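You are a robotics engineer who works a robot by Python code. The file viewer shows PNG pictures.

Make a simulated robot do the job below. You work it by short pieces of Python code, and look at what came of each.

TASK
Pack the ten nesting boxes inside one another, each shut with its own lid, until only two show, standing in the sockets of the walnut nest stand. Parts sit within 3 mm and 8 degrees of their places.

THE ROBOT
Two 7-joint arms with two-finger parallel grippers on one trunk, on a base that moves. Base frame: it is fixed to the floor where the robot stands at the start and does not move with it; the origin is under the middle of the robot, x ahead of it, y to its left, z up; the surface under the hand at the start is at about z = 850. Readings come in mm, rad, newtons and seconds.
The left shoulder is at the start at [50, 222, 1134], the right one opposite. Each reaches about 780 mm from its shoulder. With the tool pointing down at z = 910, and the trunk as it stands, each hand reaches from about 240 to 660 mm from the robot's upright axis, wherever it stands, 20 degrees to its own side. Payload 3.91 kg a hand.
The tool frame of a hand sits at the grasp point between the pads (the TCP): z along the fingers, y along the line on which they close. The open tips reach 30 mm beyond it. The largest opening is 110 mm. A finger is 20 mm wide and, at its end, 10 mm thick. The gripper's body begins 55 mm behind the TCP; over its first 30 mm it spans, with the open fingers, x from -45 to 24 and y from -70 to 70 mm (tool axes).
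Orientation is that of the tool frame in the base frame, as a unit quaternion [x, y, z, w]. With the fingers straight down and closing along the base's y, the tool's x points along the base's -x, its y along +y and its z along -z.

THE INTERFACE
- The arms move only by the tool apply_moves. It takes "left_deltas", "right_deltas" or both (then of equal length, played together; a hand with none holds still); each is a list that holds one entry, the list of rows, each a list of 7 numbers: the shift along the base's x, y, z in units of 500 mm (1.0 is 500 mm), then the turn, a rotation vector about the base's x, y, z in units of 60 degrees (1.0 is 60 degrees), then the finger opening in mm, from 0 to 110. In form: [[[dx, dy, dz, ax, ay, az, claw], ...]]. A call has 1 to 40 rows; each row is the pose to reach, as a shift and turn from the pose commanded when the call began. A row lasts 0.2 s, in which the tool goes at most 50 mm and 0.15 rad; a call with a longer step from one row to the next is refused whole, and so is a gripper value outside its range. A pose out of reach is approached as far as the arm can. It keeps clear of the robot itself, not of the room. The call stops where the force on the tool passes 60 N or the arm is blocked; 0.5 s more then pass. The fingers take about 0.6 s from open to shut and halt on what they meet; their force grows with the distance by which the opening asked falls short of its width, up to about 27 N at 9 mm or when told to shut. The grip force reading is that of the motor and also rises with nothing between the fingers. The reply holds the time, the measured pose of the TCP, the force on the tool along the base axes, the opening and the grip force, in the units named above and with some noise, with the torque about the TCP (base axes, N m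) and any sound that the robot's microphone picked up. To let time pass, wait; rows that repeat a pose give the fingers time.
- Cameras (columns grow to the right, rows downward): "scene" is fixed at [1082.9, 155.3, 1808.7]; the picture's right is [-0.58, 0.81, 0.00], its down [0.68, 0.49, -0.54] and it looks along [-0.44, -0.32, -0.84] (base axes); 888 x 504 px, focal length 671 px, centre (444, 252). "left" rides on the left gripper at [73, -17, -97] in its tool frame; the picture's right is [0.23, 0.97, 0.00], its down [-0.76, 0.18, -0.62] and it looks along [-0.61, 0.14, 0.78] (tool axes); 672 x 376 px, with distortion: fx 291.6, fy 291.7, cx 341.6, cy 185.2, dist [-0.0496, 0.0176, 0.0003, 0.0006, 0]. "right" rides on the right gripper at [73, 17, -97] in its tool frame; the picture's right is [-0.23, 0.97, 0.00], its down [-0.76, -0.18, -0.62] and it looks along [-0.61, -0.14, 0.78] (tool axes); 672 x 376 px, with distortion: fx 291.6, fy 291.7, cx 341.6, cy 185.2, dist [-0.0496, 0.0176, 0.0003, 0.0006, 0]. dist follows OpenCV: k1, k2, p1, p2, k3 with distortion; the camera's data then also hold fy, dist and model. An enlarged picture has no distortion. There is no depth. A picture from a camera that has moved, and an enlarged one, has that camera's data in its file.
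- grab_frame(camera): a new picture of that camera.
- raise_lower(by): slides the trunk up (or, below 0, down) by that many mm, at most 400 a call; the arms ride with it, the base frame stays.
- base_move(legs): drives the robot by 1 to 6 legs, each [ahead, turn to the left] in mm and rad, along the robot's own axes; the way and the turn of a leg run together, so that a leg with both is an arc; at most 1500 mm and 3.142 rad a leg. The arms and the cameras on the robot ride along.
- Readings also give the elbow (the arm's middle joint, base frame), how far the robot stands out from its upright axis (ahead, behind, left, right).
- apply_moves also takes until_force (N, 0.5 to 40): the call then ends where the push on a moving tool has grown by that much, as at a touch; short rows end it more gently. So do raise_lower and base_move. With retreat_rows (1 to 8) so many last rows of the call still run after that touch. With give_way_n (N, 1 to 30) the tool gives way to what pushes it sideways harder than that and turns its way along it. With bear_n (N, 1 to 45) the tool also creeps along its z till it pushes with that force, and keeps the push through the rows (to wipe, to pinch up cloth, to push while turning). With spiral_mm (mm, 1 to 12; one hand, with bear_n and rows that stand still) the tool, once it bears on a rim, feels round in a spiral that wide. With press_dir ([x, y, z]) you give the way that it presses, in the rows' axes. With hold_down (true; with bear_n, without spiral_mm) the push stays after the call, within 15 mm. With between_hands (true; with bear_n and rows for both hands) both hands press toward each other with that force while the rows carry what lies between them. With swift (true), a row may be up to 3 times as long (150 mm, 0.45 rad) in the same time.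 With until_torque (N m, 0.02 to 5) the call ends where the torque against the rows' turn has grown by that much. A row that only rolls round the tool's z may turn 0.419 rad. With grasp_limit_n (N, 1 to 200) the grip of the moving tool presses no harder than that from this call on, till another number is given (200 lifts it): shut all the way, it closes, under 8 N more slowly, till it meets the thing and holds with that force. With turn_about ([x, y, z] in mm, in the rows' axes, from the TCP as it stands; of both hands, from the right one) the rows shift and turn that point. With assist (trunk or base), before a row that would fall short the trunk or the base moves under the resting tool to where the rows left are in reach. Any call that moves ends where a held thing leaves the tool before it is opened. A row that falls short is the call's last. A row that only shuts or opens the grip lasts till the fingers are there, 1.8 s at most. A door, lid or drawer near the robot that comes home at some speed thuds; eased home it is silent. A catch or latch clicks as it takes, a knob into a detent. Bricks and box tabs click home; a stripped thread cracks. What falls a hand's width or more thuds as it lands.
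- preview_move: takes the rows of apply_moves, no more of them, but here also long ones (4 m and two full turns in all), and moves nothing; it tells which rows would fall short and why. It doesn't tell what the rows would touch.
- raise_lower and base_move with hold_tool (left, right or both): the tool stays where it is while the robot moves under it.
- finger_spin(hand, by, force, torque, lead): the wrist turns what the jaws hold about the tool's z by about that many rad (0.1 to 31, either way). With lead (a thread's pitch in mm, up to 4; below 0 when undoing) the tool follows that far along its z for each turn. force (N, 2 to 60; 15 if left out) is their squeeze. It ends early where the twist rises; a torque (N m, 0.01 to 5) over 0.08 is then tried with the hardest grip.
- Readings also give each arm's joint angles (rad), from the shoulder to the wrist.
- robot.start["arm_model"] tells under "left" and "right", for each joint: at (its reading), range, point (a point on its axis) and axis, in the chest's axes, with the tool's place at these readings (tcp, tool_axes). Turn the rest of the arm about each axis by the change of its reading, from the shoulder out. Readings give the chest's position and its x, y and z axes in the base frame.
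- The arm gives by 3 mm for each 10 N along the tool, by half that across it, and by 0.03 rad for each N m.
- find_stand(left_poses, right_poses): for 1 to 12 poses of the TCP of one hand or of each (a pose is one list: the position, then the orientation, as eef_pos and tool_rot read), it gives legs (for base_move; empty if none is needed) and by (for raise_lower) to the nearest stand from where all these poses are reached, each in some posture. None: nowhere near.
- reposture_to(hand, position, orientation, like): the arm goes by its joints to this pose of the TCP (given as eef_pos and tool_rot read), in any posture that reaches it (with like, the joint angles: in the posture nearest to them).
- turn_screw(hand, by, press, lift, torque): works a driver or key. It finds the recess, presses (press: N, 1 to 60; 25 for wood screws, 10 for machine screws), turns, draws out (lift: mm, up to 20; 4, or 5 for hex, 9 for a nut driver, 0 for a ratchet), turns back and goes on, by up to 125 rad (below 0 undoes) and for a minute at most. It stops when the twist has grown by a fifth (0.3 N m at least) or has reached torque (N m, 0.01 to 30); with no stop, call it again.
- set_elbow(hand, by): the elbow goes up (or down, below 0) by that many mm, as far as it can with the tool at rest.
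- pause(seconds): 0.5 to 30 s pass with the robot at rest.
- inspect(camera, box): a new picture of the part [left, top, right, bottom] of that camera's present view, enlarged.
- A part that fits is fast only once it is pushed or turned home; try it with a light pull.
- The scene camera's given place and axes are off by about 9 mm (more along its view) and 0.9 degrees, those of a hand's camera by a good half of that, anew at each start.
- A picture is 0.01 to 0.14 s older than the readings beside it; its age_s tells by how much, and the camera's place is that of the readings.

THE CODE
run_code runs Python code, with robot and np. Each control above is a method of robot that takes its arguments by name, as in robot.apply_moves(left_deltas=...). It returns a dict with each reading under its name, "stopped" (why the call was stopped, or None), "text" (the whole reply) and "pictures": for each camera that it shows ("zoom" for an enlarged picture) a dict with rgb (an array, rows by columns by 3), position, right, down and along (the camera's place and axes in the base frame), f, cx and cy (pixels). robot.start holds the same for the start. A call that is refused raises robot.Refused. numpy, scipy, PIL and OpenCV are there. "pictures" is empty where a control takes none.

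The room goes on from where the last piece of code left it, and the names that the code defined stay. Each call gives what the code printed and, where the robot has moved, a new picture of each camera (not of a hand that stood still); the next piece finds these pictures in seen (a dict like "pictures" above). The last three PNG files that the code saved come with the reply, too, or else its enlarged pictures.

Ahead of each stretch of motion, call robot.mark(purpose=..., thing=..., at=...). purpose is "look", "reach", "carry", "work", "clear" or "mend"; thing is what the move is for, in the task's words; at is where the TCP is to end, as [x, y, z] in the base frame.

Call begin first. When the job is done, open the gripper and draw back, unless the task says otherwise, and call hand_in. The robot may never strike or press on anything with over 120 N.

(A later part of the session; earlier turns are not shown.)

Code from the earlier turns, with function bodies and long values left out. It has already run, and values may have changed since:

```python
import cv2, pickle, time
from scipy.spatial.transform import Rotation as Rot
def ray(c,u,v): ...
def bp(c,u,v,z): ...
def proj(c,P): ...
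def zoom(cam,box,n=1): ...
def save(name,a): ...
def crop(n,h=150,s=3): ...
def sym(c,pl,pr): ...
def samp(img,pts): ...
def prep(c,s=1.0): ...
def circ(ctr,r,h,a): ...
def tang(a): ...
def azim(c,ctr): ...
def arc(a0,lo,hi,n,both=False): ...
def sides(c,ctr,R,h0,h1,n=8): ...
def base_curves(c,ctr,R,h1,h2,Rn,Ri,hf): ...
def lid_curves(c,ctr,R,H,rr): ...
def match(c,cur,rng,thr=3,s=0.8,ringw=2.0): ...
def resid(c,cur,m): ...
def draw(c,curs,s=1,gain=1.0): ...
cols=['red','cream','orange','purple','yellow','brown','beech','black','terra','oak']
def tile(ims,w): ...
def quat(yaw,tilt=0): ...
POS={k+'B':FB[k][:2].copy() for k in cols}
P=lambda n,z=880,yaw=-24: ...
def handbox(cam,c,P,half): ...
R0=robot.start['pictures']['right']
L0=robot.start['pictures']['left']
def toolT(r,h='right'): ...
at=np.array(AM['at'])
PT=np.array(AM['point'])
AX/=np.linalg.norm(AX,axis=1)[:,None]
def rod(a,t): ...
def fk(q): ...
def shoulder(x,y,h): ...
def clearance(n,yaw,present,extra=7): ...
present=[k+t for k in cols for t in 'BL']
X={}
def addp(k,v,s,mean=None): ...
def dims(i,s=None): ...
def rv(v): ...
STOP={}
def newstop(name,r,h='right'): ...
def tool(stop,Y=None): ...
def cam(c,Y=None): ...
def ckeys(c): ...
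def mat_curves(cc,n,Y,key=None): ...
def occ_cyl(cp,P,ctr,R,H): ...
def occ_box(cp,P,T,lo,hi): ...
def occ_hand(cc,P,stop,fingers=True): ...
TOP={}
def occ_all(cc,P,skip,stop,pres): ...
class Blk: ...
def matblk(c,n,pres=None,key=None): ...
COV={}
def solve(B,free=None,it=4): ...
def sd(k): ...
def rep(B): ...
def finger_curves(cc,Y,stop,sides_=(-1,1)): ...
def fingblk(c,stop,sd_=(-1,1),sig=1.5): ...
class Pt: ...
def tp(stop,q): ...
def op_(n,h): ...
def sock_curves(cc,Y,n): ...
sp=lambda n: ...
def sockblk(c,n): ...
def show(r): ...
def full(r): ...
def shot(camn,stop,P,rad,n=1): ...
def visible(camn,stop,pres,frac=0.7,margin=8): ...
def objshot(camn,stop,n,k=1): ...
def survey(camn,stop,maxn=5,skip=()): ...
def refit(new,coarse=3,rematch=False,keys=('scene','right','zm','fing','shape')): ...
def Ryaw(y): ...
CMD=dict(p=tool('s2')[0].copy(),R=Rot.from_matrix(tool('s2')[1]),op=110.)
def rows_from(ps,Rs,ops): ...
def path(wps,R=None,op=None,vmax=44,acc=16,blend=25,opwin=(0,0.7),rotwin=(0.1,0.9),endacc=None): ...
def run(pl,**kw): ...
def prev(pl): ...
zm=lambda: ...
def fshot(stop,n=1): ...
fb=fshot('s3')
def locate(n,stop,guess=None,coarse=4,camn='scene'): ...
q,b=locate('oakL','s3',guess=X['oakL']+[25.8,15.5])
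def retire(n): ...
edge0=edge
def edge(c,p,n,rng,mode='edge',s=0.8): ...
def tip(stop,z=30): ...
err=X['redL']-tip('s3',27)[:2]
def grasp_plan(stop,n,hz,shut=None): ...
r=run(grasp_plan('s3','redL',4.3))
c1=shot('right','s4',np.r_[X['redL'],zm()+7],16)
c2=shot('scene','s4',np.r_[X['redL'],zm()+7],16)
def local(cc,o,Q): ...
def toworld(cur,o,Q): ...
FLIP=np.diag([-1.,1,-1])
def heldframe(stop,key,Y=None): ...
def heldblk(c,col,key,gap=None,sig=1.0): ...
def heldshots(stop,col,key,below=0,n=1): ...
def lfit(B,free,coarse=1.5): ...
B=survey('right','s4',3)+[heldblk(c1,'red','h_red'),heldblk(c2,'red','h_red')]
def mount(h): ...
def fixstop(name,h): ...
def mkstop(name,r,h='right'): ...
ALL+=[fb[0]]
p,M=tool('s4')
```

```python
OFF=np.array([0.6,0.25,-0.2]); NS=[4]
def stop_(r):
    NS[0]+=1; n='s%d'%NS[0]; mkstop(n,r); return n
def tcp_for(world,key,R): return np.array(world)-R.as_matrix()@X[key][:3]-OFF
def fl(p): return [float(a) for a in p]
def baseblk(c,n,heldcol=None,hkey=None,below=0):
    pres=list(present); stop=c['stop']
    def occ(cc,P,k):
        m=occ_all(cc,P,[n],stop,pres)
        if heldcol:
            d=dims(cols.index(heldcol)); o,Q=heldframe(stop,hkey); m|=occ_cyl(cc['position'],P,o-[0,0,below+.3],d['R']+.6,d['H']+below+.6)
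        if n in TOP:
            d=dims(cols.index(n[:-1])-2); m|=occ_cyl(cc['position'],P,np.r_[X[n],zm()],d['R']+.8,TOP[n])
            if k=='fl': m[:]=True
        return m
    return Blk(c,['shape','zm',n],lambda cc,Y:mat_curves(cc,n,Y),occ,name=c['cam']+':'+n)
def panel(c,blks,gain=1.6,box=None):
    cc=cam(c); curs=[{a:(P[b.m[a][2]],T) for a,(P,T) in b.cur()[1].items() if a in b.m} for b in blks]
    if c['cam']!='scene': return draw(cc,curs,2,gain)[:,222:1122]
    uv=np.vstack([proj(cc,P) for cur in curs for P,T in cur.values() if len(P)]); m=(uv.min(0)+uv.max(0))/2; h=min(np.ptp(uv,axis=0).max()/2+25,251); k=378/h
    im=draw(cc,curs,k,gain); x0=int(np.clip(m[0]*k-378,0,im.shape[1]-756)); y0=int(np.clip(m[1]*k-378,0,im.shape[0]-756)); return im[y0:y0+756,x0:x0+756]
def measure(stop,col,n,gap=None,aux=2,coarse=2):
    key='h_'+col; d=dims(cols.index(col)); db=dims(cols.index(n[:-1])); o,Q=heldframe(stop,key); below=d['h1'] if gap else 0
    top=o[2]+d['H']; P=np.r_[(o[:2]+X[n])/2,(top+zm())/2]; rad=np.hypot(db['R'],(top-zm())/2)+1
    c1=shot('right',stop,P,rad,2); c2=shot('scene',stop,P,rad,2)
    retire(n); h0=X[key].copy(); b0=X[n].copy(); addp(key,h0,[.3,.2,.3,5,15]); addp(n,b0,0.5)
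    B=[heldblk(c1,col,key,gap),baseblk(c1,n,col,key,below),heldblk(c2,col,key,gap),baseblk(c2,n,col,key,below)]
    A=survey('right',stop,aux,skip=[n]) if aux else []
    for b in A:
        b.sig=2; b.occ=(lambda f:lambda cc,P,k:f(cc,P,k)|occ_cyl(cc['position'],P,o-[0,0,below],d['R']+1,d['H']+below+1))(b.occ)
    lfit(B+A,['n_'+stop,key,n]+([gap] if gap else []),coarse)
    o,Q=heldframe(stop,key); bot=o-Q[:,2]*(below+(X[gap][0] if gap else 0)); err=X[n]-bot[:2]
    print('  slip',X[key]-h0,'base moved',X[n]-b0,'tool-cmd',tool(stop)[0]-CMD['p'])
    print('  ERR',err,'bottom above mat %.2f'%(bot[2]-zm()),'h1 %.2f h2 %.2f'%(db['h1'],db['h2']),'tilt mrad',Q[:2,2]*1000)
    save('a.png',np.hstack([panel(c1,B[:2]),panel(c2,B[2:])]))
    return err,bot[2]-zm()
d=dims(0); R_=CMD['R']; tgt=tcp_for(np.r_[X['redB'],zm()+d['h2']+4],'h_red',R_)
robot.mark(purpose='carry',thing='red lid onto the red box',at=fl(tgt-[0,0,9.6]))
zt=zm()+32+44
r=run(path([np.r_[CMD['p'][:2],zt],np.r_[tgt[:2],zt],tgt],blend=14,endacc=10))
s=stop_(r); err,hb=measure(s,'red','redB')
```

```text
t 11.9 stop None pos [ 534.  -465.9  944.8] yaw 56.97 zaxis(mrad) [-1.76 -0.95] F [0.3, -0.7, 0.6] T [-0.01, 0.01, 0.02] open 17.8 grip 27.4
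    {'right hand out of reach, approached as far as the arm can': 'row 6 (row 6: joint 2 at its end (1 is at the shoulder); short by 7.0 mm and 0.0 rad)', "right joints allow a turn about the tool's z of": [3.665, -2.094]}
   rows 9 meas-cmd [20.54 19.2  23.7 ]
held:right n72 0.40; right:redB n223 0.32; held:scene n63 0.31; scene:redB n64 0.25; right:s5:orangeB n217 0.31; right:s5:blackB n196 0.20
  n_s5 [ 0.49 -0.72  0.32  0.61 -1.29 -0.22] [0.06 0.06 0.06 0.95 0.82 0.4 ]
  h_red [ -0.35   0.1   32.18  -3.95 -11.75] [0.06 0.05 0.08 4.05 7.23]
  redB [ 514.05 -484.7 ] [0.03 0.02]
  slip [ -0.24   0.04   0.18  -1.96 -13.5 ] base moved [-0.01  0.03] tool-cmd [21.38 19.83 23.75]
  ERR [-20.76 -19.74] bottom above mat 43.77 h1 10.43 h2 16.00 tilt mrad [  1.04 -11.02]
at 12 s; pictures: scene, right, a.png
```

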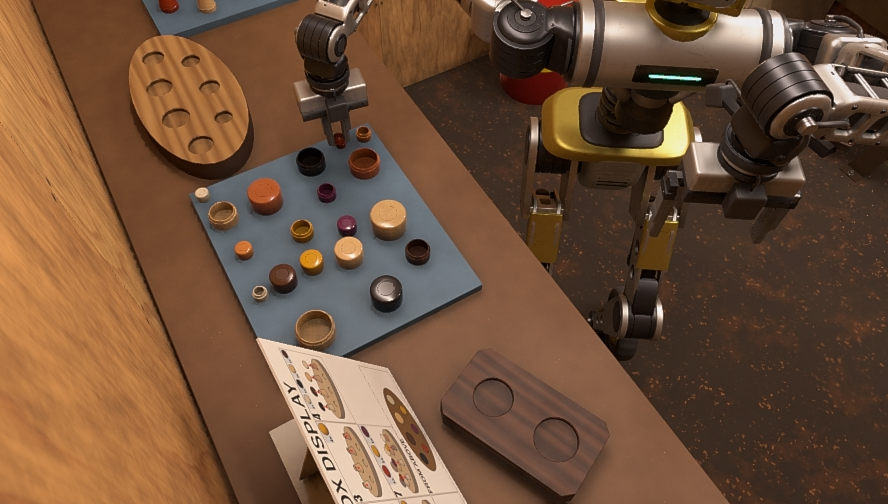

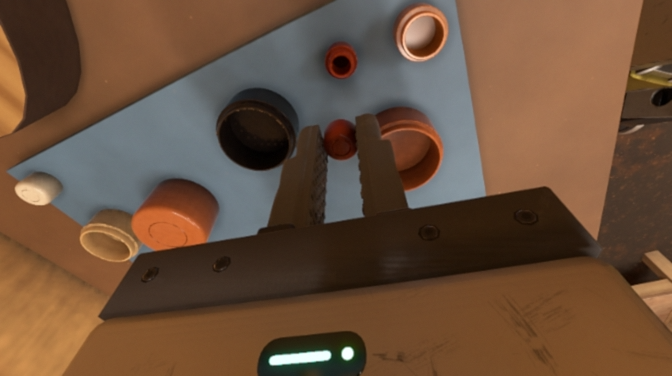

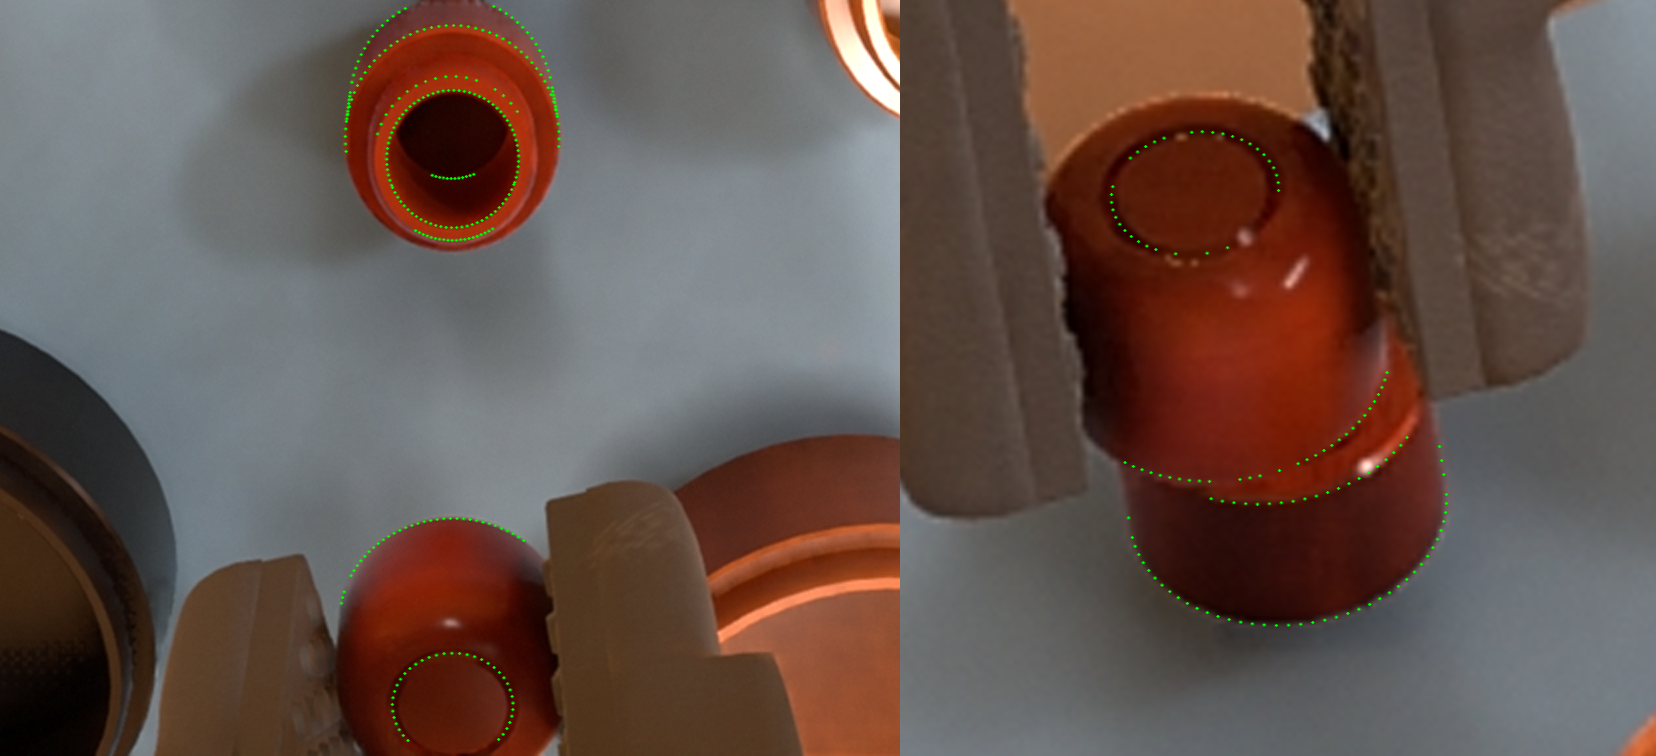

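```python
full(r)
CMD['p']=tool(s)[0]-OFF
print(prev(path([np.r_[tgt[:2],CMD['p'][2]-5],tgt],blend=14,endacc=10))['text'])
def ik_all(P,yaw,head,dz,n=24):
    Rb=Rot.from_euler('z',head,degrees=True).as_matrix(); p=(np.array(P)-[189.3,-68.8,1133.5+dz])@Rb; M=Rb.T@Ryaw(yaw).as_matrix()
    w=p-M[:,2]*190; sh=PT[1]; d=w-sh; L=np.linalg.norm(d); e=d/L
    if L>586: return None
    a=np.arccos(np.clip((298**2+L*L-289**2)/(2*298*L),-1,1))-0.067; up=np.array([0,0,1.])-e*e[2]; up/=np.linalg.norm(up); rt=np.cross(e,up); out=[]
    for ps in range(-90,121,15):
        u=np.cos(a)*e+np.sin(a)*(np.cos(np.radians(ps))*up+np.sin(np.radians(ps))*rt)
        q2=np.pi/2+np.arccos(-u[1]); q1=np.arctan2(-u[0],u[2])
        if q2<2.53 and q1>-1.12: out.append(ps)
    return int(L),(out[0],out[-1]) if out else None
for head,dz in [(33,0),(33,60),(33,100),(45,70),(50,70)]:
    print(head,dz,{n:ik_all(np.r_[X[n][:2],z_],20,head,dz) for n,z_ in [('redB',945),('orangeB',955),('terraB',975),('blackB',960),('creamL',903),('creamB',915),('oakB',930),('brownB',960),('oakL',950),('sockS',965),('sockL',965)]})
```

```text
{'right_joint angles': [1.356, 2.56, -1.548, 2.208, 1.66, -1.393, -0.78], 'right_elbow': [251.9, -504.0, 1185.4], 'robot x, y, heading': [192.0, -67.1, 0.573], 'chest position': [189.4, -68.6, 1134.1], 'chest axes': [[0.8413, 0.5406, -0.0002], [-0.5406, 0.8413, -0.0001], [0.0001, 0.0002, 1.0]], 'left_eef_pos': [532.5, 143.8, 1182.5]}
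right hand would fall short: row 1, 2, 3, 4 (row 1: joint 2 at its end (1 is at the shoulder); short by 7.0 mm and 0.0 rad; another posture of the arm reaches the last pose; with assist the robot looks for a place from which the rows are in reach)
33 0 {'redB': (303, (-60, 120)), 'orangeB': (265, (-60, -60)), 'terraB': (258, (60, 120)), 'blackB': (352, (-30, 120)), 'creamL': (541, (-30, 120)), 'creamB': (501, (-15, 60)), 'oakB': (476, (15, 60)), 'brownB': (267, (30, 90)), 'oakL': (259, (30, 120)), 'sockS': (472, None), 'sockL': (532, None)}
33 60 {'redB': (309, (-45, 90)), 'orangeB': (269, (-45, 45)), 'terraB': (258, (0, 120)), 'blackB': (354, (-45, 120)), 'creamL': (549, (15, 120)), 'creamB': (507, None), 'oakB': (481, (15, 30)), 'brownB': (270, (30, 105)), 'oakL': (265, (15, 120)), 'sockS': (473, None), 'sockL': (533, None)}
33 100 {'redB': (319, (-45, 90)), 'orangeB': (279, (-45, 60)), 'terraB': (266, (-30, 105)), 'blackB': (361, (-45, 120)), 'creamL': (558, None), 'creamB': (516, None), 'oakB': (489, None), 'brownB': (279, (15, 120)), 'oakL': (276, (0, 120)), 'sockS': (478, None), 'sockL': (537, None)}
45 70 {'redB': (329, (-60, 15)), 'orangeB': (294, (-60, 0)), 'terraB': (270, (-60, 15)), 'blackB': (367, (-60, 60)), 'creamL': (556, (-15, 120)), 'creamB': (494, (-15, 120)), 'oakB': (458, (-15, 60)), 'brownB': (245, (15, 120)), 'oakL': (253, (-15, 120)), 'sockS': (430, (45, 45)), 'sockL': (487, None)}
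50 70 {'redB': (341, (-60, 15)), 'orangeB': (307, (-60, 0)), 'terraB': (280, (-60, 0)), 'blackB': (377, (-60, 30)), 'creamL': (563, (-45, 120)), 'creamB': (492, (-15, 120)), 'oakB': (451, (-30, 120)), 'brownB': (239, (0, 120)), 'oakL': (253, (-30, 90)), 'sockS': (413, (30, 45)), 'sockL': (469, None)}
at 12 s; pictures: scene
```

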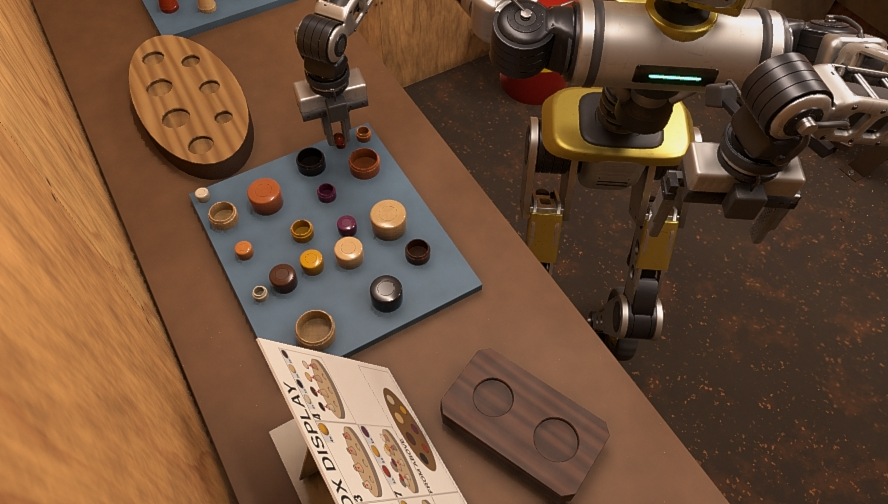

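```python
def margin(P,head,dz,base=(189.3,-68.8)):
    Rb=Rot.from_euler('z',head,degrees=True).as_matrix(); p=(np.array(P)-[*base,1133.5+dz])@Rb
    d=p+[0,0,190]-PT[1]; L=np.linalg.norm(d); e=d/L
    if L>575 or L<232: return -99
    a=np.interp(L,Ltab,Atab); up=np.array([0,0,1.])-e*e[2]; up/=np.linalg.norm(up); rt=np.cross(e,up); ps=np.radians(np.arange(-60,100,2))[:,None]
    u=np.cos(a)*e+np.sin(a)*(np.cos(ps)*up+np.sin(ps)*rt); q2=np.pi/2+np.arccos(-u[:,1]); q1=np.arctan2(-u[:,0],u[:,2])
    return int(np.degrees(np.minimum(2.566-q2,q1+1.152).max()))
tab=[]
for e in np.linspace(2.513,0.2,40):
    q=at.copy();q[3]=e;_,_,pts=fk(q); d=pts[5]-pts[1]; tab.append((np.linalg.norm(d),np.arccos(d@AX[2]/np.linalg.norm(d))))
Ltab,Atab=np.array(tab).T
TG=[('redB',915),('redB',940),('orangeB',915),('orangeB',950),('orangeL',905),('yellowL',908),('beechL',912),('beechB',925),('terraB',970),('creamL',903),('creamB',915),('blackB',960),('brownL',910),('blackL',912),('oakB',930),('brownB',960),('oakL',950),('sockS',955),('sockL',958)]
print([n for n,_ in TG])
for head in [20,27,33,40,50,60]:
    for dz in [-80,-40,0,30,60,90]: print(head,dz,[margin(np.r_[X[n][:2],z_],head,dz) for n,z_ in TG])
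```

```text
['redB', 'redB', 'orangeB', 'orangeB', 'orangeL', 'yellowL', 'beechL', 'beechB', 'terraB', 'creamL', 'creamB', 'blackB', 'brownL', 'blackL', 'oakB', 'brownB', 'oakL', 'sockS', 'sockL']
20 -80 [18, 19, 11, 12, 26, 31, 35, 35, 29, 30, 13, 33, 22, 19, 9, 32, 50, -16, -99]
20 -40 [17, 18, 9, 10, 22, 28, 33, 32, 28, 24, 10, 32, 19, 16, 7, 31, 54, -15, -99]
20 0 [18, 17, 10, 9, 15, 24, 29, 26, 26, 15, 6, 31, 15, 13, 4, 28, 54, -15, -99]
20 30 [20, 18, 14, 10, 9, 19, 25, 19, 26, 7, 2, 31, 11, 10, 2, 26, 53, -16, -99]
20 60 [24, 21, 18, 13, 3, 14, 20, 12, 27, -2, -2, 32, 5, 7, -1, 22, 50, -17, -99]
20 90 [28, 24, 24, 17, -3, 8, 14, 4, 29, -12, -8, 34, 0, 3, -4, 18, 45, -19, -99]
27 -80 [6, 7, -1, 0, 45, 51, 55, 54, 15, 54, 26, 21, 37, 30, 19, 45, 46, -4, -27]
27 -40 [5, 6, -3, -2, 43, 50, 54, 53, 14, 54, 23, 20, 34, 28, 17, 46, 45, -5, -25]
27 0 [6, 5, 0, -3, 34, 46, 55, 53, 13, 54, 17, 19, 28, 24, 14, 45, 44, -6, -24]
27 30 [10, 7, 5, -1, 26, 38, 56, 54, 12, 56, 11, 19, 22, 20, 11, 42, 44, -7, -24]
27 60 [15, 11, 12, 4, 17, 29, 54, 55, 14, 52, 5, 20, 16, 16, 6, 38, 45, -9, -25]
27 90 [21, 16, 18, 11, 7, 20, 48, 53, 17, 0, 0, 23, 8, 11, 2, 31, 47, -11, -27]
33 -80 [-3, -2, -8, -11, 50, 48, 45, 45, 4, 45, 41, 11, 55, 44, 30, 52, 35, 3, -14]
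33 -40 [-4, -3, -4, -8, 50, 47, 44, 44, 3, 44, 39, 10, 55, 42, 28, 51, 33, 2, -13]
33 0 [1, -3, 0, -3, 50, 48, 44, 44, 2, 45, 33, 9, 55, 38, 24, 49, 32, 1, -14]
33 30 [7, 2, 6, 0, 52, 49, 45, 45, 1, 47, 25, 9, 56, 32, 20, 49, 32, 0, -14]
33 60 [13, 8, 12, 5, 53, 50, 47, 46, 3, 50, 17, 12, 53, 26, 15, 50, 34, -2, -16]
33 90 [19, 14, 19, 11, 56, 53, 49, 49, 9, 54, 8, 16, 46, 19, 8, 52, 36, -4, -17]
40 -80 [2, 0, 2, 0, 39, 36, 32, 34, -8, 36, 51, 0, 44, 50, 49, 39, 21, 12, -2]
40 -40 [6, 3, 7, 3, 39, 35, 31, 33, -9, 35, 50, 0, 43, 49, 49, 38, 20, 11, -3]
40 0 [10, 7, 11, 7, 39, 36, 32, 33, -9, 37, 50, 3, 43, 49, 47, 36, 18, 9, -4]
40 30 [13, 10, 15, 10, 41, 37, 33, 35, -5, 40, 51, 6, 44, 50, 40, 36, 19, 7, -5]
40 60 [18, 14, 19, 14, 43, 39, 36, 38, 0, 44, 53, 9, 46, 52, 32, 37, 21, 5, -7]
40 90 [23, 19, 24, 18, 46, 42, 39, 41, 6, 49, 55, 14, 49, 54, 22, 39, 25, 2, -9]
50 -80 [16, 14, 16, 13, 25, 20, 15, 23, 0, 37, 35, 11, 28, 32, 43, 19, 1, 27, 10]
50 -40 [20, 18, 21, 17, 24, 19, 14, 25, 2, 39, 34, 14, 27, 31, 42, 18, 0, 26, 9]
50 0 [24, 22, 25, 21, 26, 20, 15, 28, 7, 42, 35, 17, 28, 31, 41, 16, 0, 23, 8]
50 30 [27, 24, 28, 25, 29, 22, 17, 31, 10, 45, 36, 20, 30, 33, 42, 16, 0, 21, 6]
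50 60 [30, 27, 32, 28, 33, 26, 21, 35, 13, 49, 39, 22, 32, 35, 44, 18, 5, 18, 3]
50 90 [34, 31, 35, 31, 38, 30, 26, 39, 17, 54, 42, 25, 36, 38, 46, 21, 12, 14, 1]
60 -80 [26, 24, 26, 22, 25, 5, -1, 35, 12, 42, 21, 22, 13, 14, 27, 0, -10, 48, 25]
60 -40 [30, 28, 30, 26, 27, 7, 0, 39, 16, 45, 20, 25, 13, 13, 26, -2, -6, 50, 24]
60 0 [35, 32, 34, 30, 31, 12, 4, 41, 20, 47, 23, 29, 17, 14, 26, -99, -1, 50, 21]
60 30 [38, 35, 38, 34, 34, 16, 10, 43, 24, -99, 27, 32, 22, 17, 27, -99, 1, 47, 19]
60 60 [42, 39, 41, 37, 37, 21, 15, 46, 28, -99, 31, 36, 26, 21, 29, 1, 6, 42, 16]
60 90 [46, 43, 45, 41, 41, 26, 21, 50, 30, -99, 35, 39, 31, 25, 33, 8, 12, 34, 12]
at 12 s; pictures: none, as the robot has not moved
```

```python
robot.mark(purpose='carry',thing='red lid onto the red box',at=fl(tgt-[0,0,9.6]))
r=robot.raise_lower(by=80,hold_tool='right'); show(r); full(r)
s=stop_(r); CMD['p']=tool(s)[0]-OFF
err,hb=measure(s,'red','redB'); CMD['p']=tool(s)[0]-OFF
print((Rot.from_matrix(tool(s)[1])*CMD['R'].inv()).as_rotvec()*1000)
tgt=CMD['p']+np.r_[err,dims(0)['h2']+4-hb]
pl=path([np.r_[tgt[:2],CMD['p'][2]-8],tgt],blend=14,endacc=10)
print(prev(pl)['text'])
t2=np.r_[X['orangeB'],945]
print(prev((pl[0]+[tgt-[0,0,12],tgt+[0,0,18],t2,t2-[0,0,30]],pl[1]+[CMD['R']]*4,pl[2]+[0]*4))['text'])
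```

```text
t 13.8 stop None pos [ 535.8 -464.2  943.8] yaw 56.97 zaxis(mrad) [-2.71  0.8 ] F [-0.2, 0.2, -0.5] T [0.0, 0.03, -0.01] open 17.8 grip 26.8
{'right_joint angles': [1.417, 2.48, -1.85, 2.164, 1.461, -1.197, -0.735], 'right_elbow': [271.2, -513.4, 1241.6], 'robot x, y, heading': [192.0, -67.1, 0.573], 'chest position': [190.2, -67.9, 1214.2], 'chest axes': [[0.8413, 0.5406, -0.0001], [-0.5406, 0.8413, 0.0], [0.0001, 0.0, 1.0]], 'left_eef_pos': [534.0, 143.1, 1260.9]}
held:right n70 0.42; right:redB n223 0.26; held:scene n73 0.31; scene:redB n57 0.30; right:s6:orangeB n214 0.30; right:s6:blackB n197 0.21
  n_s6 [-0.5  -1.04 -0.28 -0.04 -0.11  1.52] [0.06 0.06 0.06 0.93 0.81 0.39]
  h_red [ -0.42   0.12  32.22  -4.91 -22.38] [0.06 0.05 0.08 4.12 6.47]
  redB [ 514.06 -484.69] [0.03 0.02]
  slip [ -0.08   0.02   0.04  -0.96 -10.63] base moved [0.01 0.01] tool-cmd [ 0.24 -0.85 -0.07]
  ERR [-21.58 -19.69] bottom above mat 43.44 h1 10.43 h2 16.00 tilt mrad [ -4.03 -20.59]
[-0.85  4.06 -1.04]
every row is in reach
every row is in reach
at 14 s; pictures: scene, left, a.png
```

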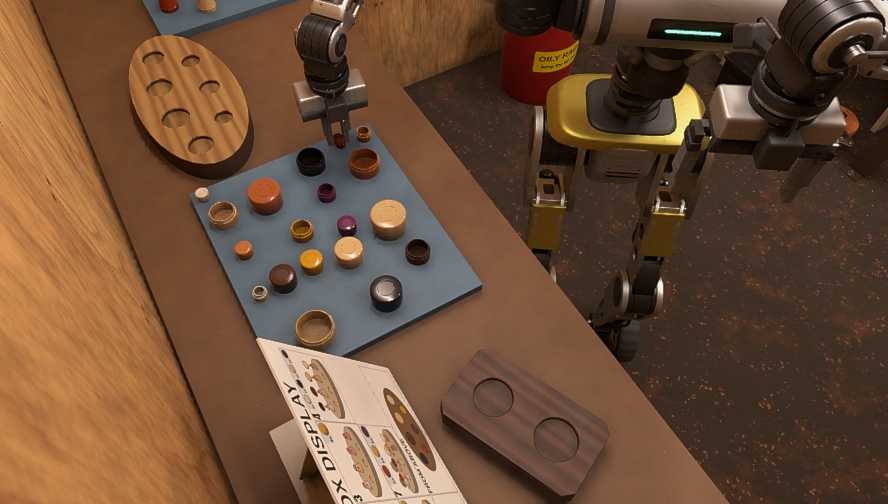

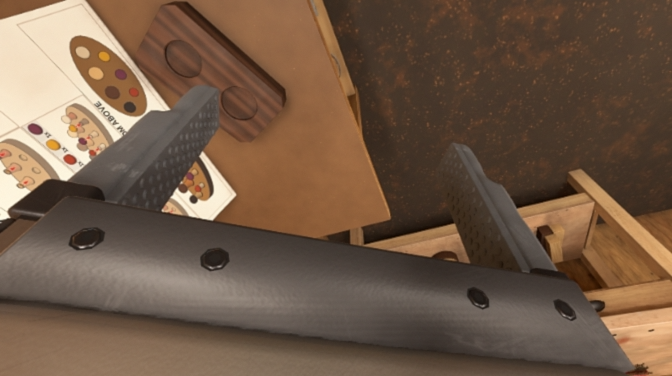

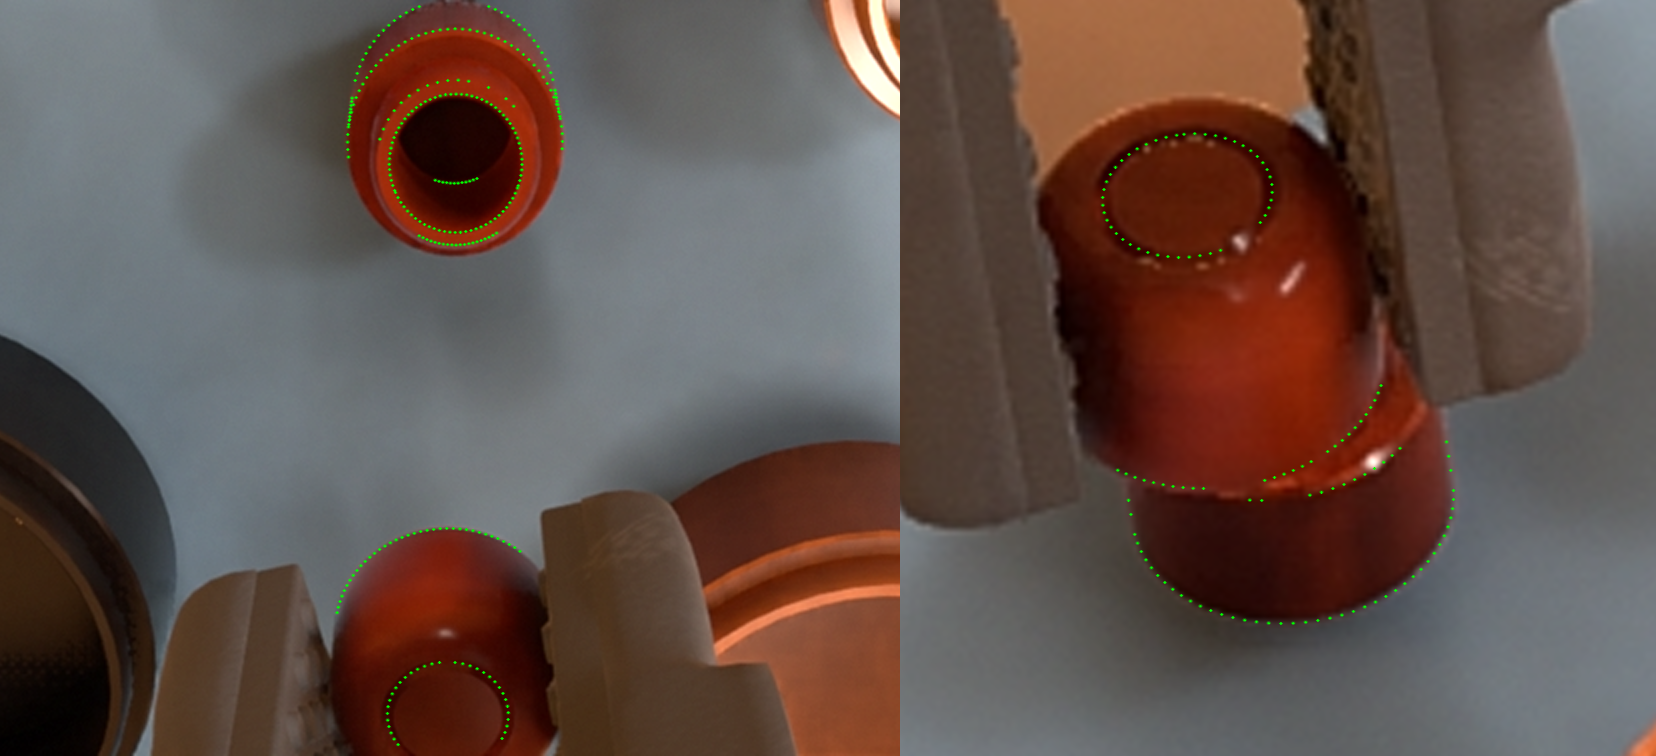

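```python
def run(pl,**kw):
    t=prev(pl)['text']
    assert 'every row is in reach' in t, t
    ps,Rs,ops=pl; r=robot.apply_moves(right_deltas=rows_from(ps,Rs,ops),**kw)
    CMD.update(p=np.array(ps[-1]),R=Rs[-1],op=ops[-1]); show(r); print('   rows',len(ps),'meas-cmd',toolT(r)[0]-CMD['p'],'q',r['right_joint angles'])
    return r
r=run(pl); s=stop_(r); err,hb=measure(s,'red','redB')
```

```text
t 15.0 stop None pos [ 514.5 -485.8  922. ] yaw 56.97 zaxis(mrad) [-1.76 -0.95] F [0.5, 0.4, -0.1] T [0.0, 0.0, 0.03] open 17.8 grip 27.3
    {"right joints allow a turn about the tool's z of": [3.84, -2.094]}
   rows 4 meas-cmd [ 1.03 -0.47  0.69] q [1.251, 2.475, -1.932, 2.121, 1.497, -0.969, -0.801]
held:right n87 0.39; right:redB n75 0.21; held:scene n78 0.46; scene:redB n104 0.36; right:s7:orangeB n221 0.28; right:s7:creamL n99 0.65
  n_s7 [-1.01 -0.32  0.01 -2.1  -1.7   0.38] [0.03 0.06 0.09 0.96 0.56 0.25]
  h_red [-0.2   0.11 32.2  -5.41  1.62] [0.05 0.04 0.09 3.13 4.53]
  redB [ 514.13 -484.64] [0.03 0.03]
  slip [ 0.22 -0.02 -0.02 -0.5  24.  ] base moved [0.07 0.05] tool-cmd [ 1.04 -0.08  0.05]
  ERR [-0.33  0.59] bottom above mat 20.27 h1 10.43 h2 16.00 tilt mrad [ 7.16 -0.17]
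at 15 s; pictures: scene, right, a.png
```

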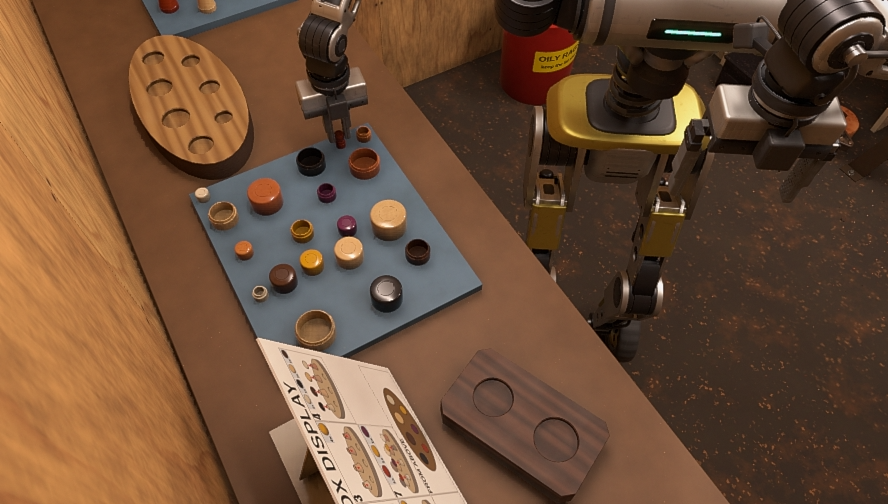

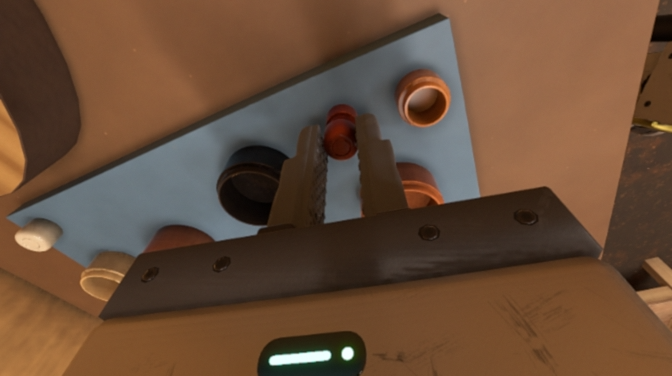

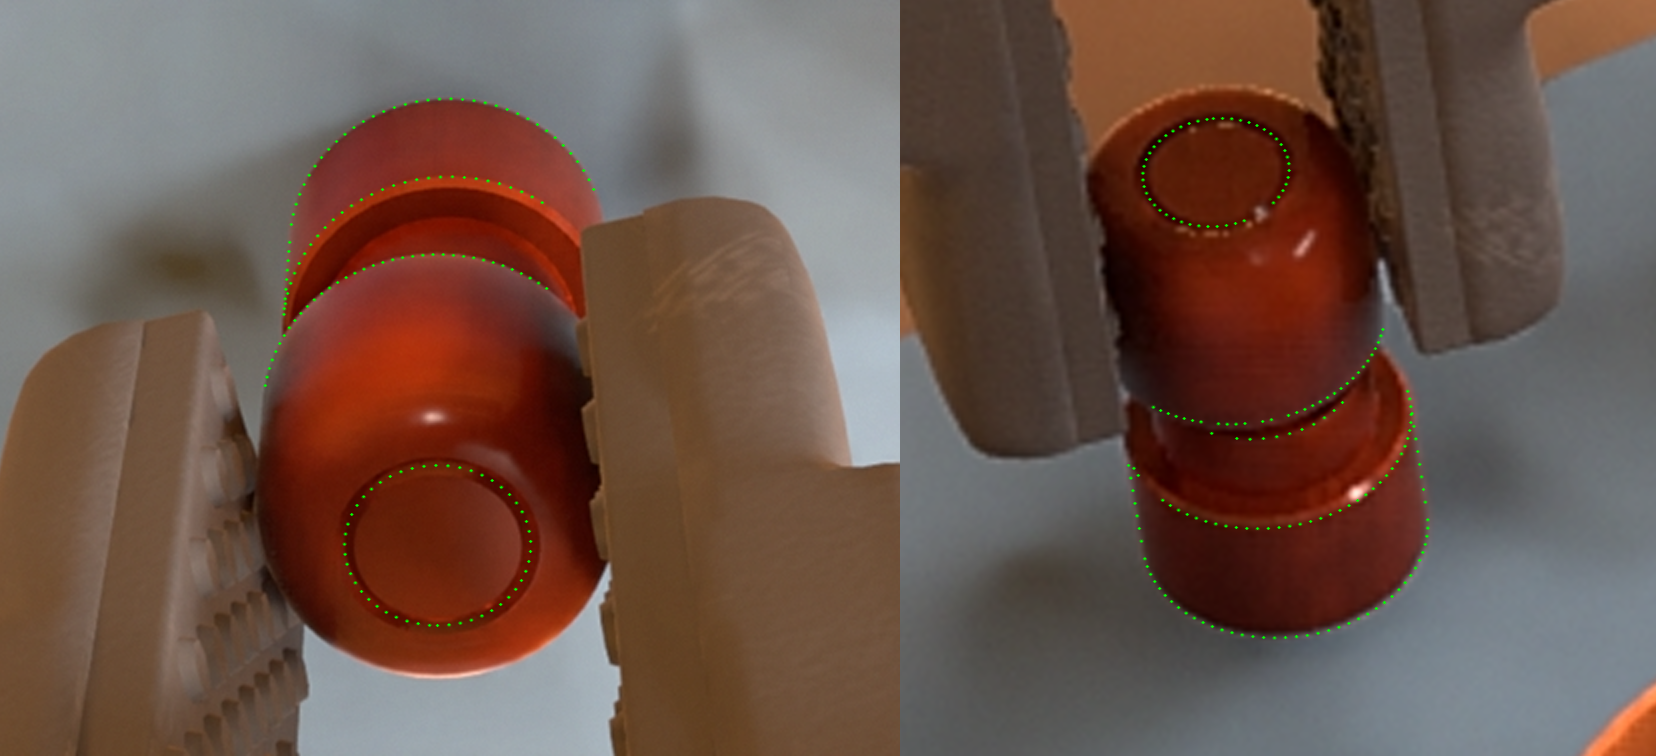

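```python
def down(err,dist,steps=None,hold=2,step=3.0,**kw):
    n=int(np.ceil(dist/step)); zs=np.linspace(0,dist,n+1)[1:] if steps is None else steps
    ps=[CMD['p']+np.r_[err,-z_] for z_ in zs]; ps+=[ps[-1]]*hold
    return run((ps,[CMD['R']]*len(ps),[CMD['op']]*len(ps)),**kw)
robot.mark(purpose='work',thing='press the red lid home',at=fl(CMD['p']+np.r_[err,-9.8]))
r=down(err,hb-dims(0)['h1']+3.5,step=2.3,until_force=14); print(r['text'][-500:])
s=stop_(r); err,hb=measure(s,'red','redB',aux=1)
```

```text
t 16.7 stop None pos [ 513.7 -484.5  912.5] yaw 56.87 zaxis(mrad) [-0.81 -2.71] F [1.0, -1.0, 11.2] T [-0.07, -0.02, 0.0] open 17.8 grip 27.2
    {'left_mean force': [-0.21, -0.16, -0.26], 'right_mean force': [-0.1, -0.69, 10.34], "right joints allow a turn about the tool's z of": [3.84, -2.094], 'heard': 'snap'}
   rows 8 meas-cmd [0.56 0.24 4.54] q [1.129, 2.416, -1.951, 2.112, 1.52, -0.827, -0.771]
 -0.02, 0.0]
right_opening: 17.8
right_grasp_force: 27.2
right_joint angles: [1.129, 2.416, -1.951, 2.112, 1.52, -0.827, -0.771]
right_elbow: [304.4, -511.4, 1298.6]
right joints allow a turn about the tool's z of: [3.84, -2.094]
trunk travel left (down, up): [-456.0, 27.0]
robot x, y, heading: [192.0, -67.1, 0.573]
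stands out: [448.0, 293.0, 313.0, 586.0]
chest position: [189.7, -68.2, 1215.4]
chest axes: [[0.8413, 0.5406, 0.0001], [-0.5406, 0.8413, -0.0008], [-0.0005, 0.0006, 1.0]]
heard: snap
held:right n85 0.27; right:redB n34 0.14; held:scene n73 0.32; scene:redB n23 0.71; right:s8:orangeB n223 0.21
  n_s8 [-0.12 -0.66 -0.59  0.16 -0.46  0.38] [0.05 0.07 0.12 1.11 1.09 1.15]
  h_red [-0.19  0.12 32.12 -5.84  5.9 ] [0.06 0.04 0.11 3.27 4.53]
  redB [ 513.45 -484.48] [0.06 0.06]
  slip [ 0.01  0.01 -0.08 -0.43  4.28] base moved [-0.69  0.16] tool-cmd [0.49 0.35 4.09]
  ERR [-0.18 -0.18] bottom above mat 11.05 h1 10.43 h2 16.00 tilt mrad [8.25 5.84]
at 17 s; pictures: scene, right, a.png
```

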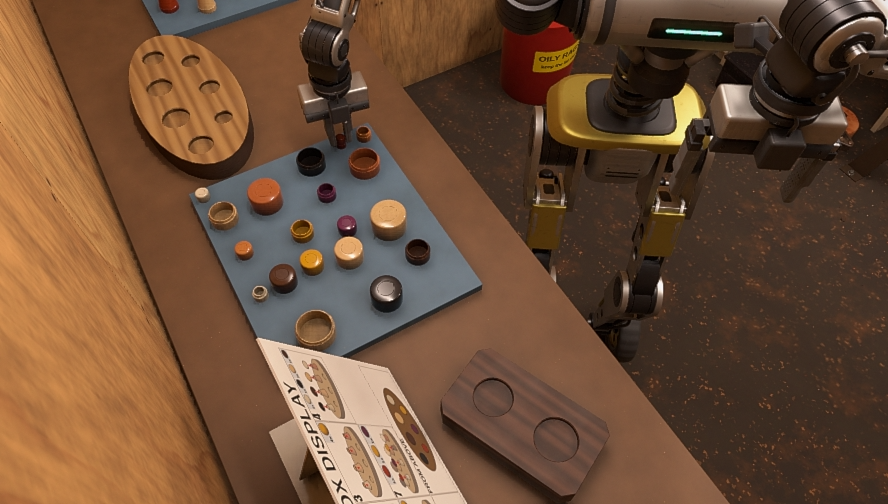

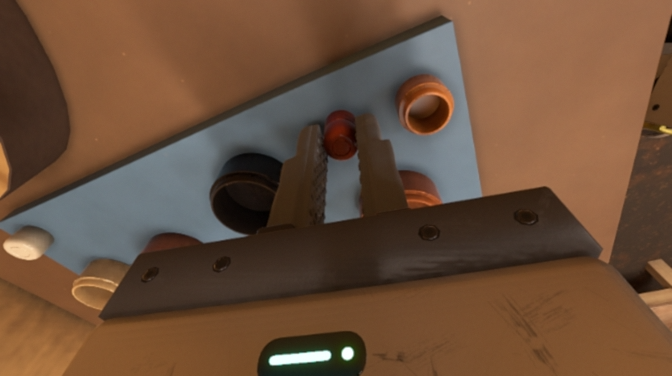

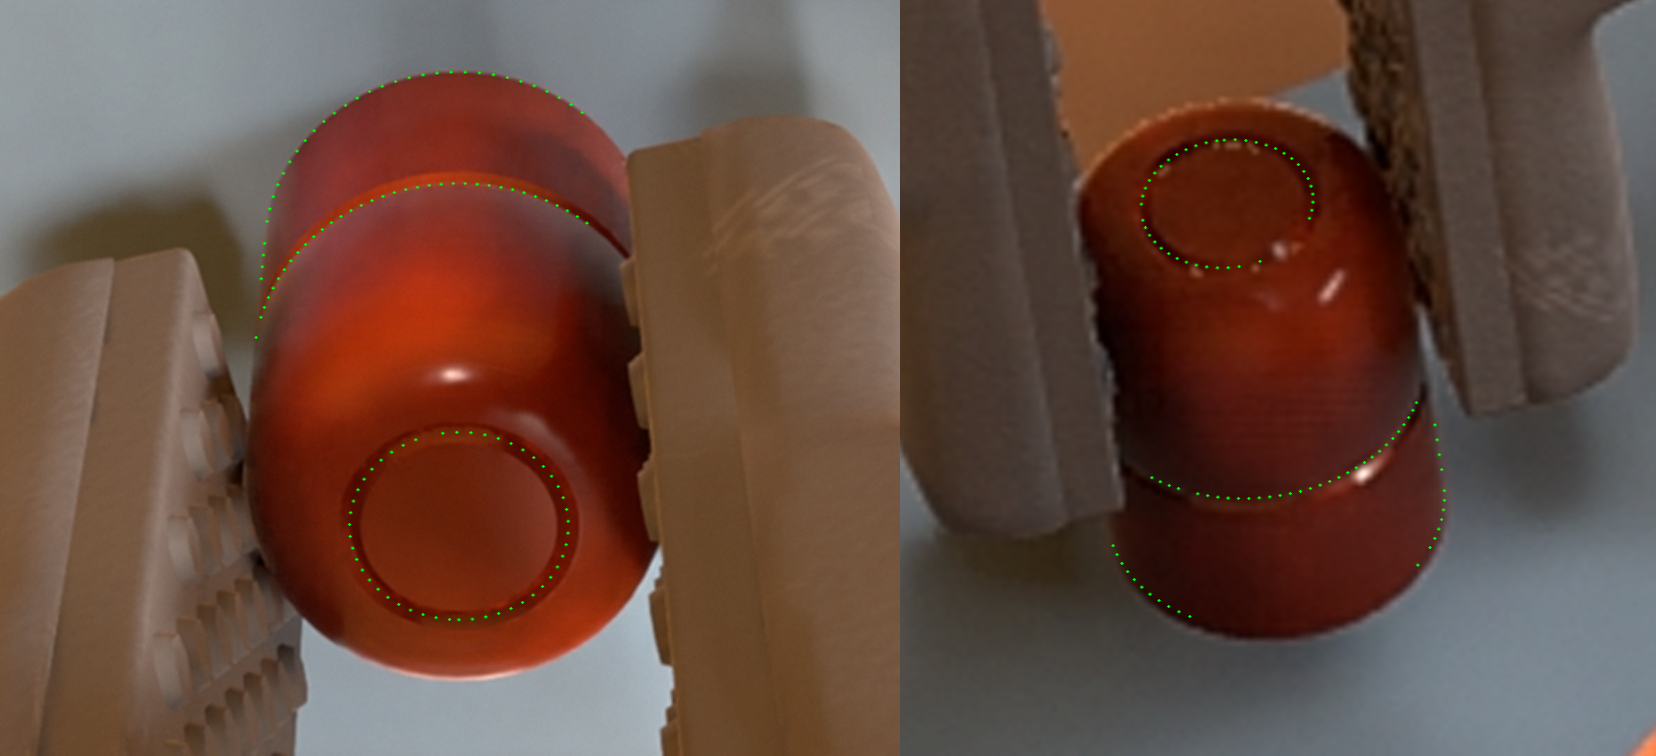

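```python
addp('gap',[0.6],0.3)
def carry_box(col,n,clear,yaw=None,hov=4,via=None):
    d=dims(cols.index(col)); db=dims(cols.index(n[:-1])); key='h_'+col; R_=CMD['R'] if yaw is None else Ryaw(yaw); below=d['h1']+X['gap'][0]
    tgt=tcp_for(np.r_[X[n],zm()+db['h2']+hov+below],key,R_); zt=zm()+clear+below+X[key][2]
    robot.mark(purpose='carry',thing='shut %s box into the %s box'%(NAME[col],NAME[n[:-1]]),at=fl(tgt-[0,0,db['h2']+hov-2.1]))
    pl=path([np.r_[CMD['p'][:2],zt],np.r_[tgt[:2],zt],tgt],R_,blend=12,endacc=10,acc=13)
    r=run(pl); retire(col+'B')
    if col+'B' in present: present.remove(col+'B')
    return r
NAME=dict(red='red',cream='cream',orange='orange',purple='purple',yellow='yellow',brown='brown',beech='small tan',black='black',terra='terracotta',oak='large tan')
OFF=np.array([0.7,0.2,0.0])
r=carry_box('red','orangeB',32); s=stop_(r); err,hb=measure(s,'red','orangeB',gap='gap',aux=1)
```

```text
t 18.6 stop None pos [ 472.6 -463.7  935.7] yaw 56.87 zaxis(mrad) [-4.47 -0.15] F [0.3, -0.9, 0.2] T [0.01, -0.03, 0.01] open 17.8 grip 26.6
    {"right joints allow a turn about the tool's z of": [3.665, -2.269]}
   rows 6 meas-cmd [0.38 0.71 1.15] q [0.866, 2.513, -1.913, 2.29, 1.557, -0.635, -0.745]
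held:right n88 0.25; right:orangeB n152 0.25; held:scene n92 0.19; scene:orangeB n166 0.22; right:s9:blackB n225 0.21
  n_s9 [-0.19  0.12 -0.07 -0.6  -1.24  0.87] [0.06 0.07 0.12 0.96 0.78 0.48]
  h_red [-0.24  0.05 32.19 -1.51  3.56] [0.06 0.03 0.11 2.02 2.64]
  orangeB [ 472.89 -463.99] [0.04 0.04]
  gap [1.38] [0.09]
  slip [-0.05 -0.08  0.07  4.33 -2.34] base moved [-0.03 -0.  ] tool-cmd [0.23 1.33 1.09]
  ERR [ 0.56 -1.07] bottom above mat 22.75 h1 12.94 h2 18.51 tilt mrad [7.22 2.98]
at 19 s; pictures: scene, right, a.png
```

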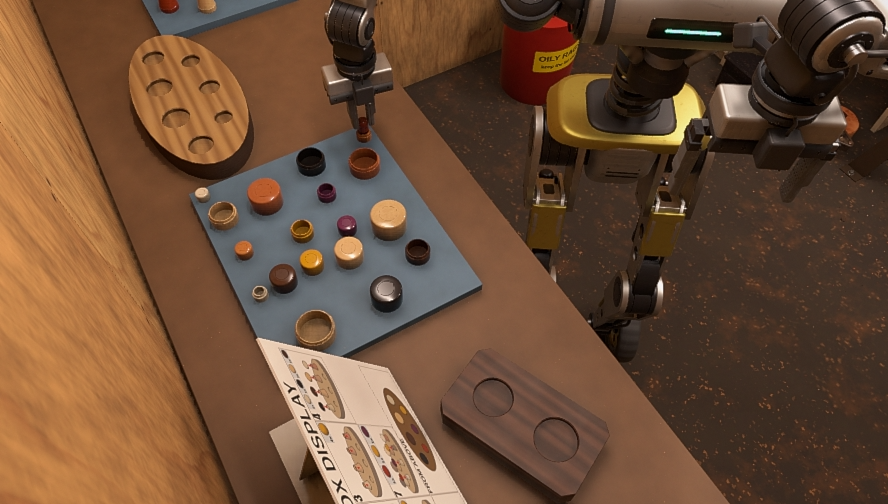

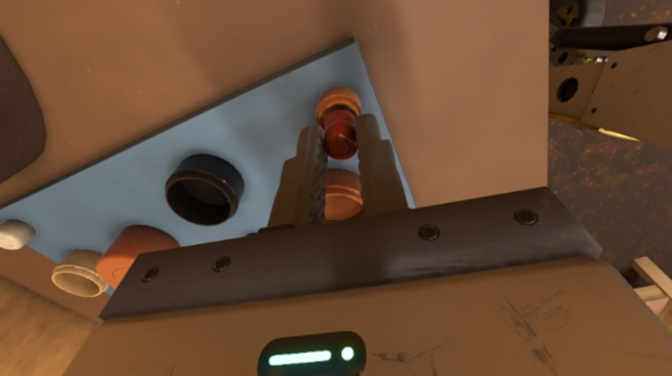

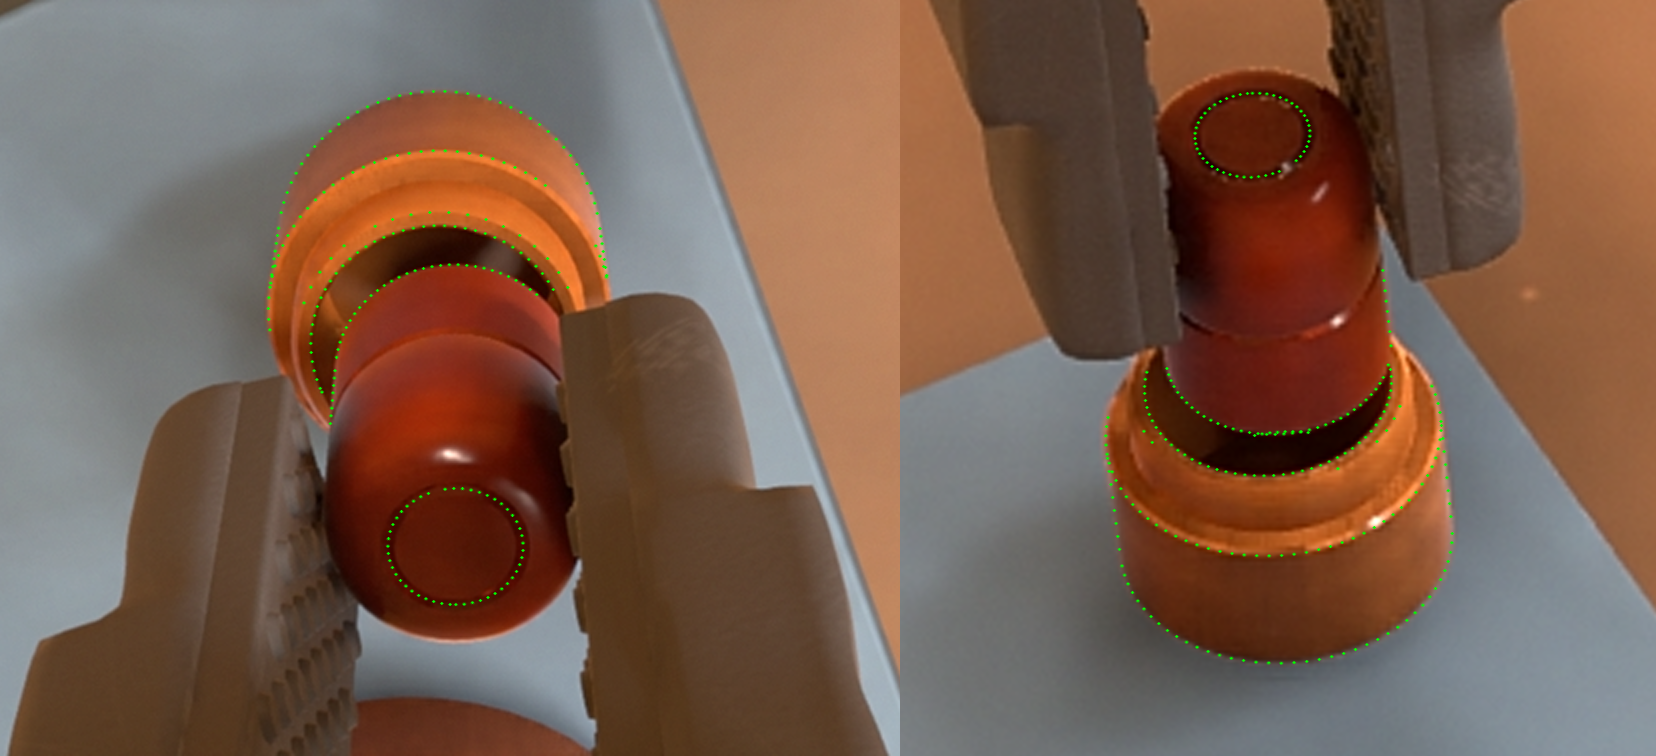

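```python
dist=tip(s,30.2)[2]-zm()-dims(2)['h2']-0.8; print(dist,hb-dist)
r=down(err,dist,steps=[1.5,5,9.5,14,dist],hold=0,until_force=4)
s=stop_(r)
def look(stop,P,rad,name='a.png',gain=1.6):
    c1=shot('right',stop,P,rad); c2=shot('scene',stop,P,rad,2); cc=cam(c2); m=proj(cc,np.array(P)); h=min(rad*cc['f']/((np.array(P)-cc['position'])@cc['along'])*1.1,250); k=378/h
    im=cv2.warpAffine(c2['rgb'],np.array([[k,0,378-m[0]*k],[0,k,378-m[1]*k]]),(756,756),flags=cv2.INTER_CUBIC)
    save(name,np.hstack([cv2.resize(c1['rgb'],None,fx=2,fy=2,interpolation=cv2.INTER_CUBIC)[:,222:1122],im])*gain); return c1,c2
look(s,np.r_[X['orangeB'],zm()+15],24); print('tip above rim',tip(s,30.2)[2]-zm()-dims(2)['h2'])
```

```text
17.23467594004043 5.5165494449449035
t 20.1 stop None pos [ 472.3 -464.8  917.1] yaw 56.87 zaxis(mrad) [-4.47 -0.15] F [-0.1, -0.8, -0.1] T [-0.02, 0.03, 0.01] open 17.8 grip 27.8
    {"right joints allow a turn about the tool's z of": [3.665, -2.269]}
   rows 5 meas-cmd [-0.48  0.69 -0.21] q [0.735, 2.416, -1.934, 2.26, 1.538, -0.473, -0.688]
tip above rim 0.39424452794413867
at 20 s; pictures: scene, right, a.png
```

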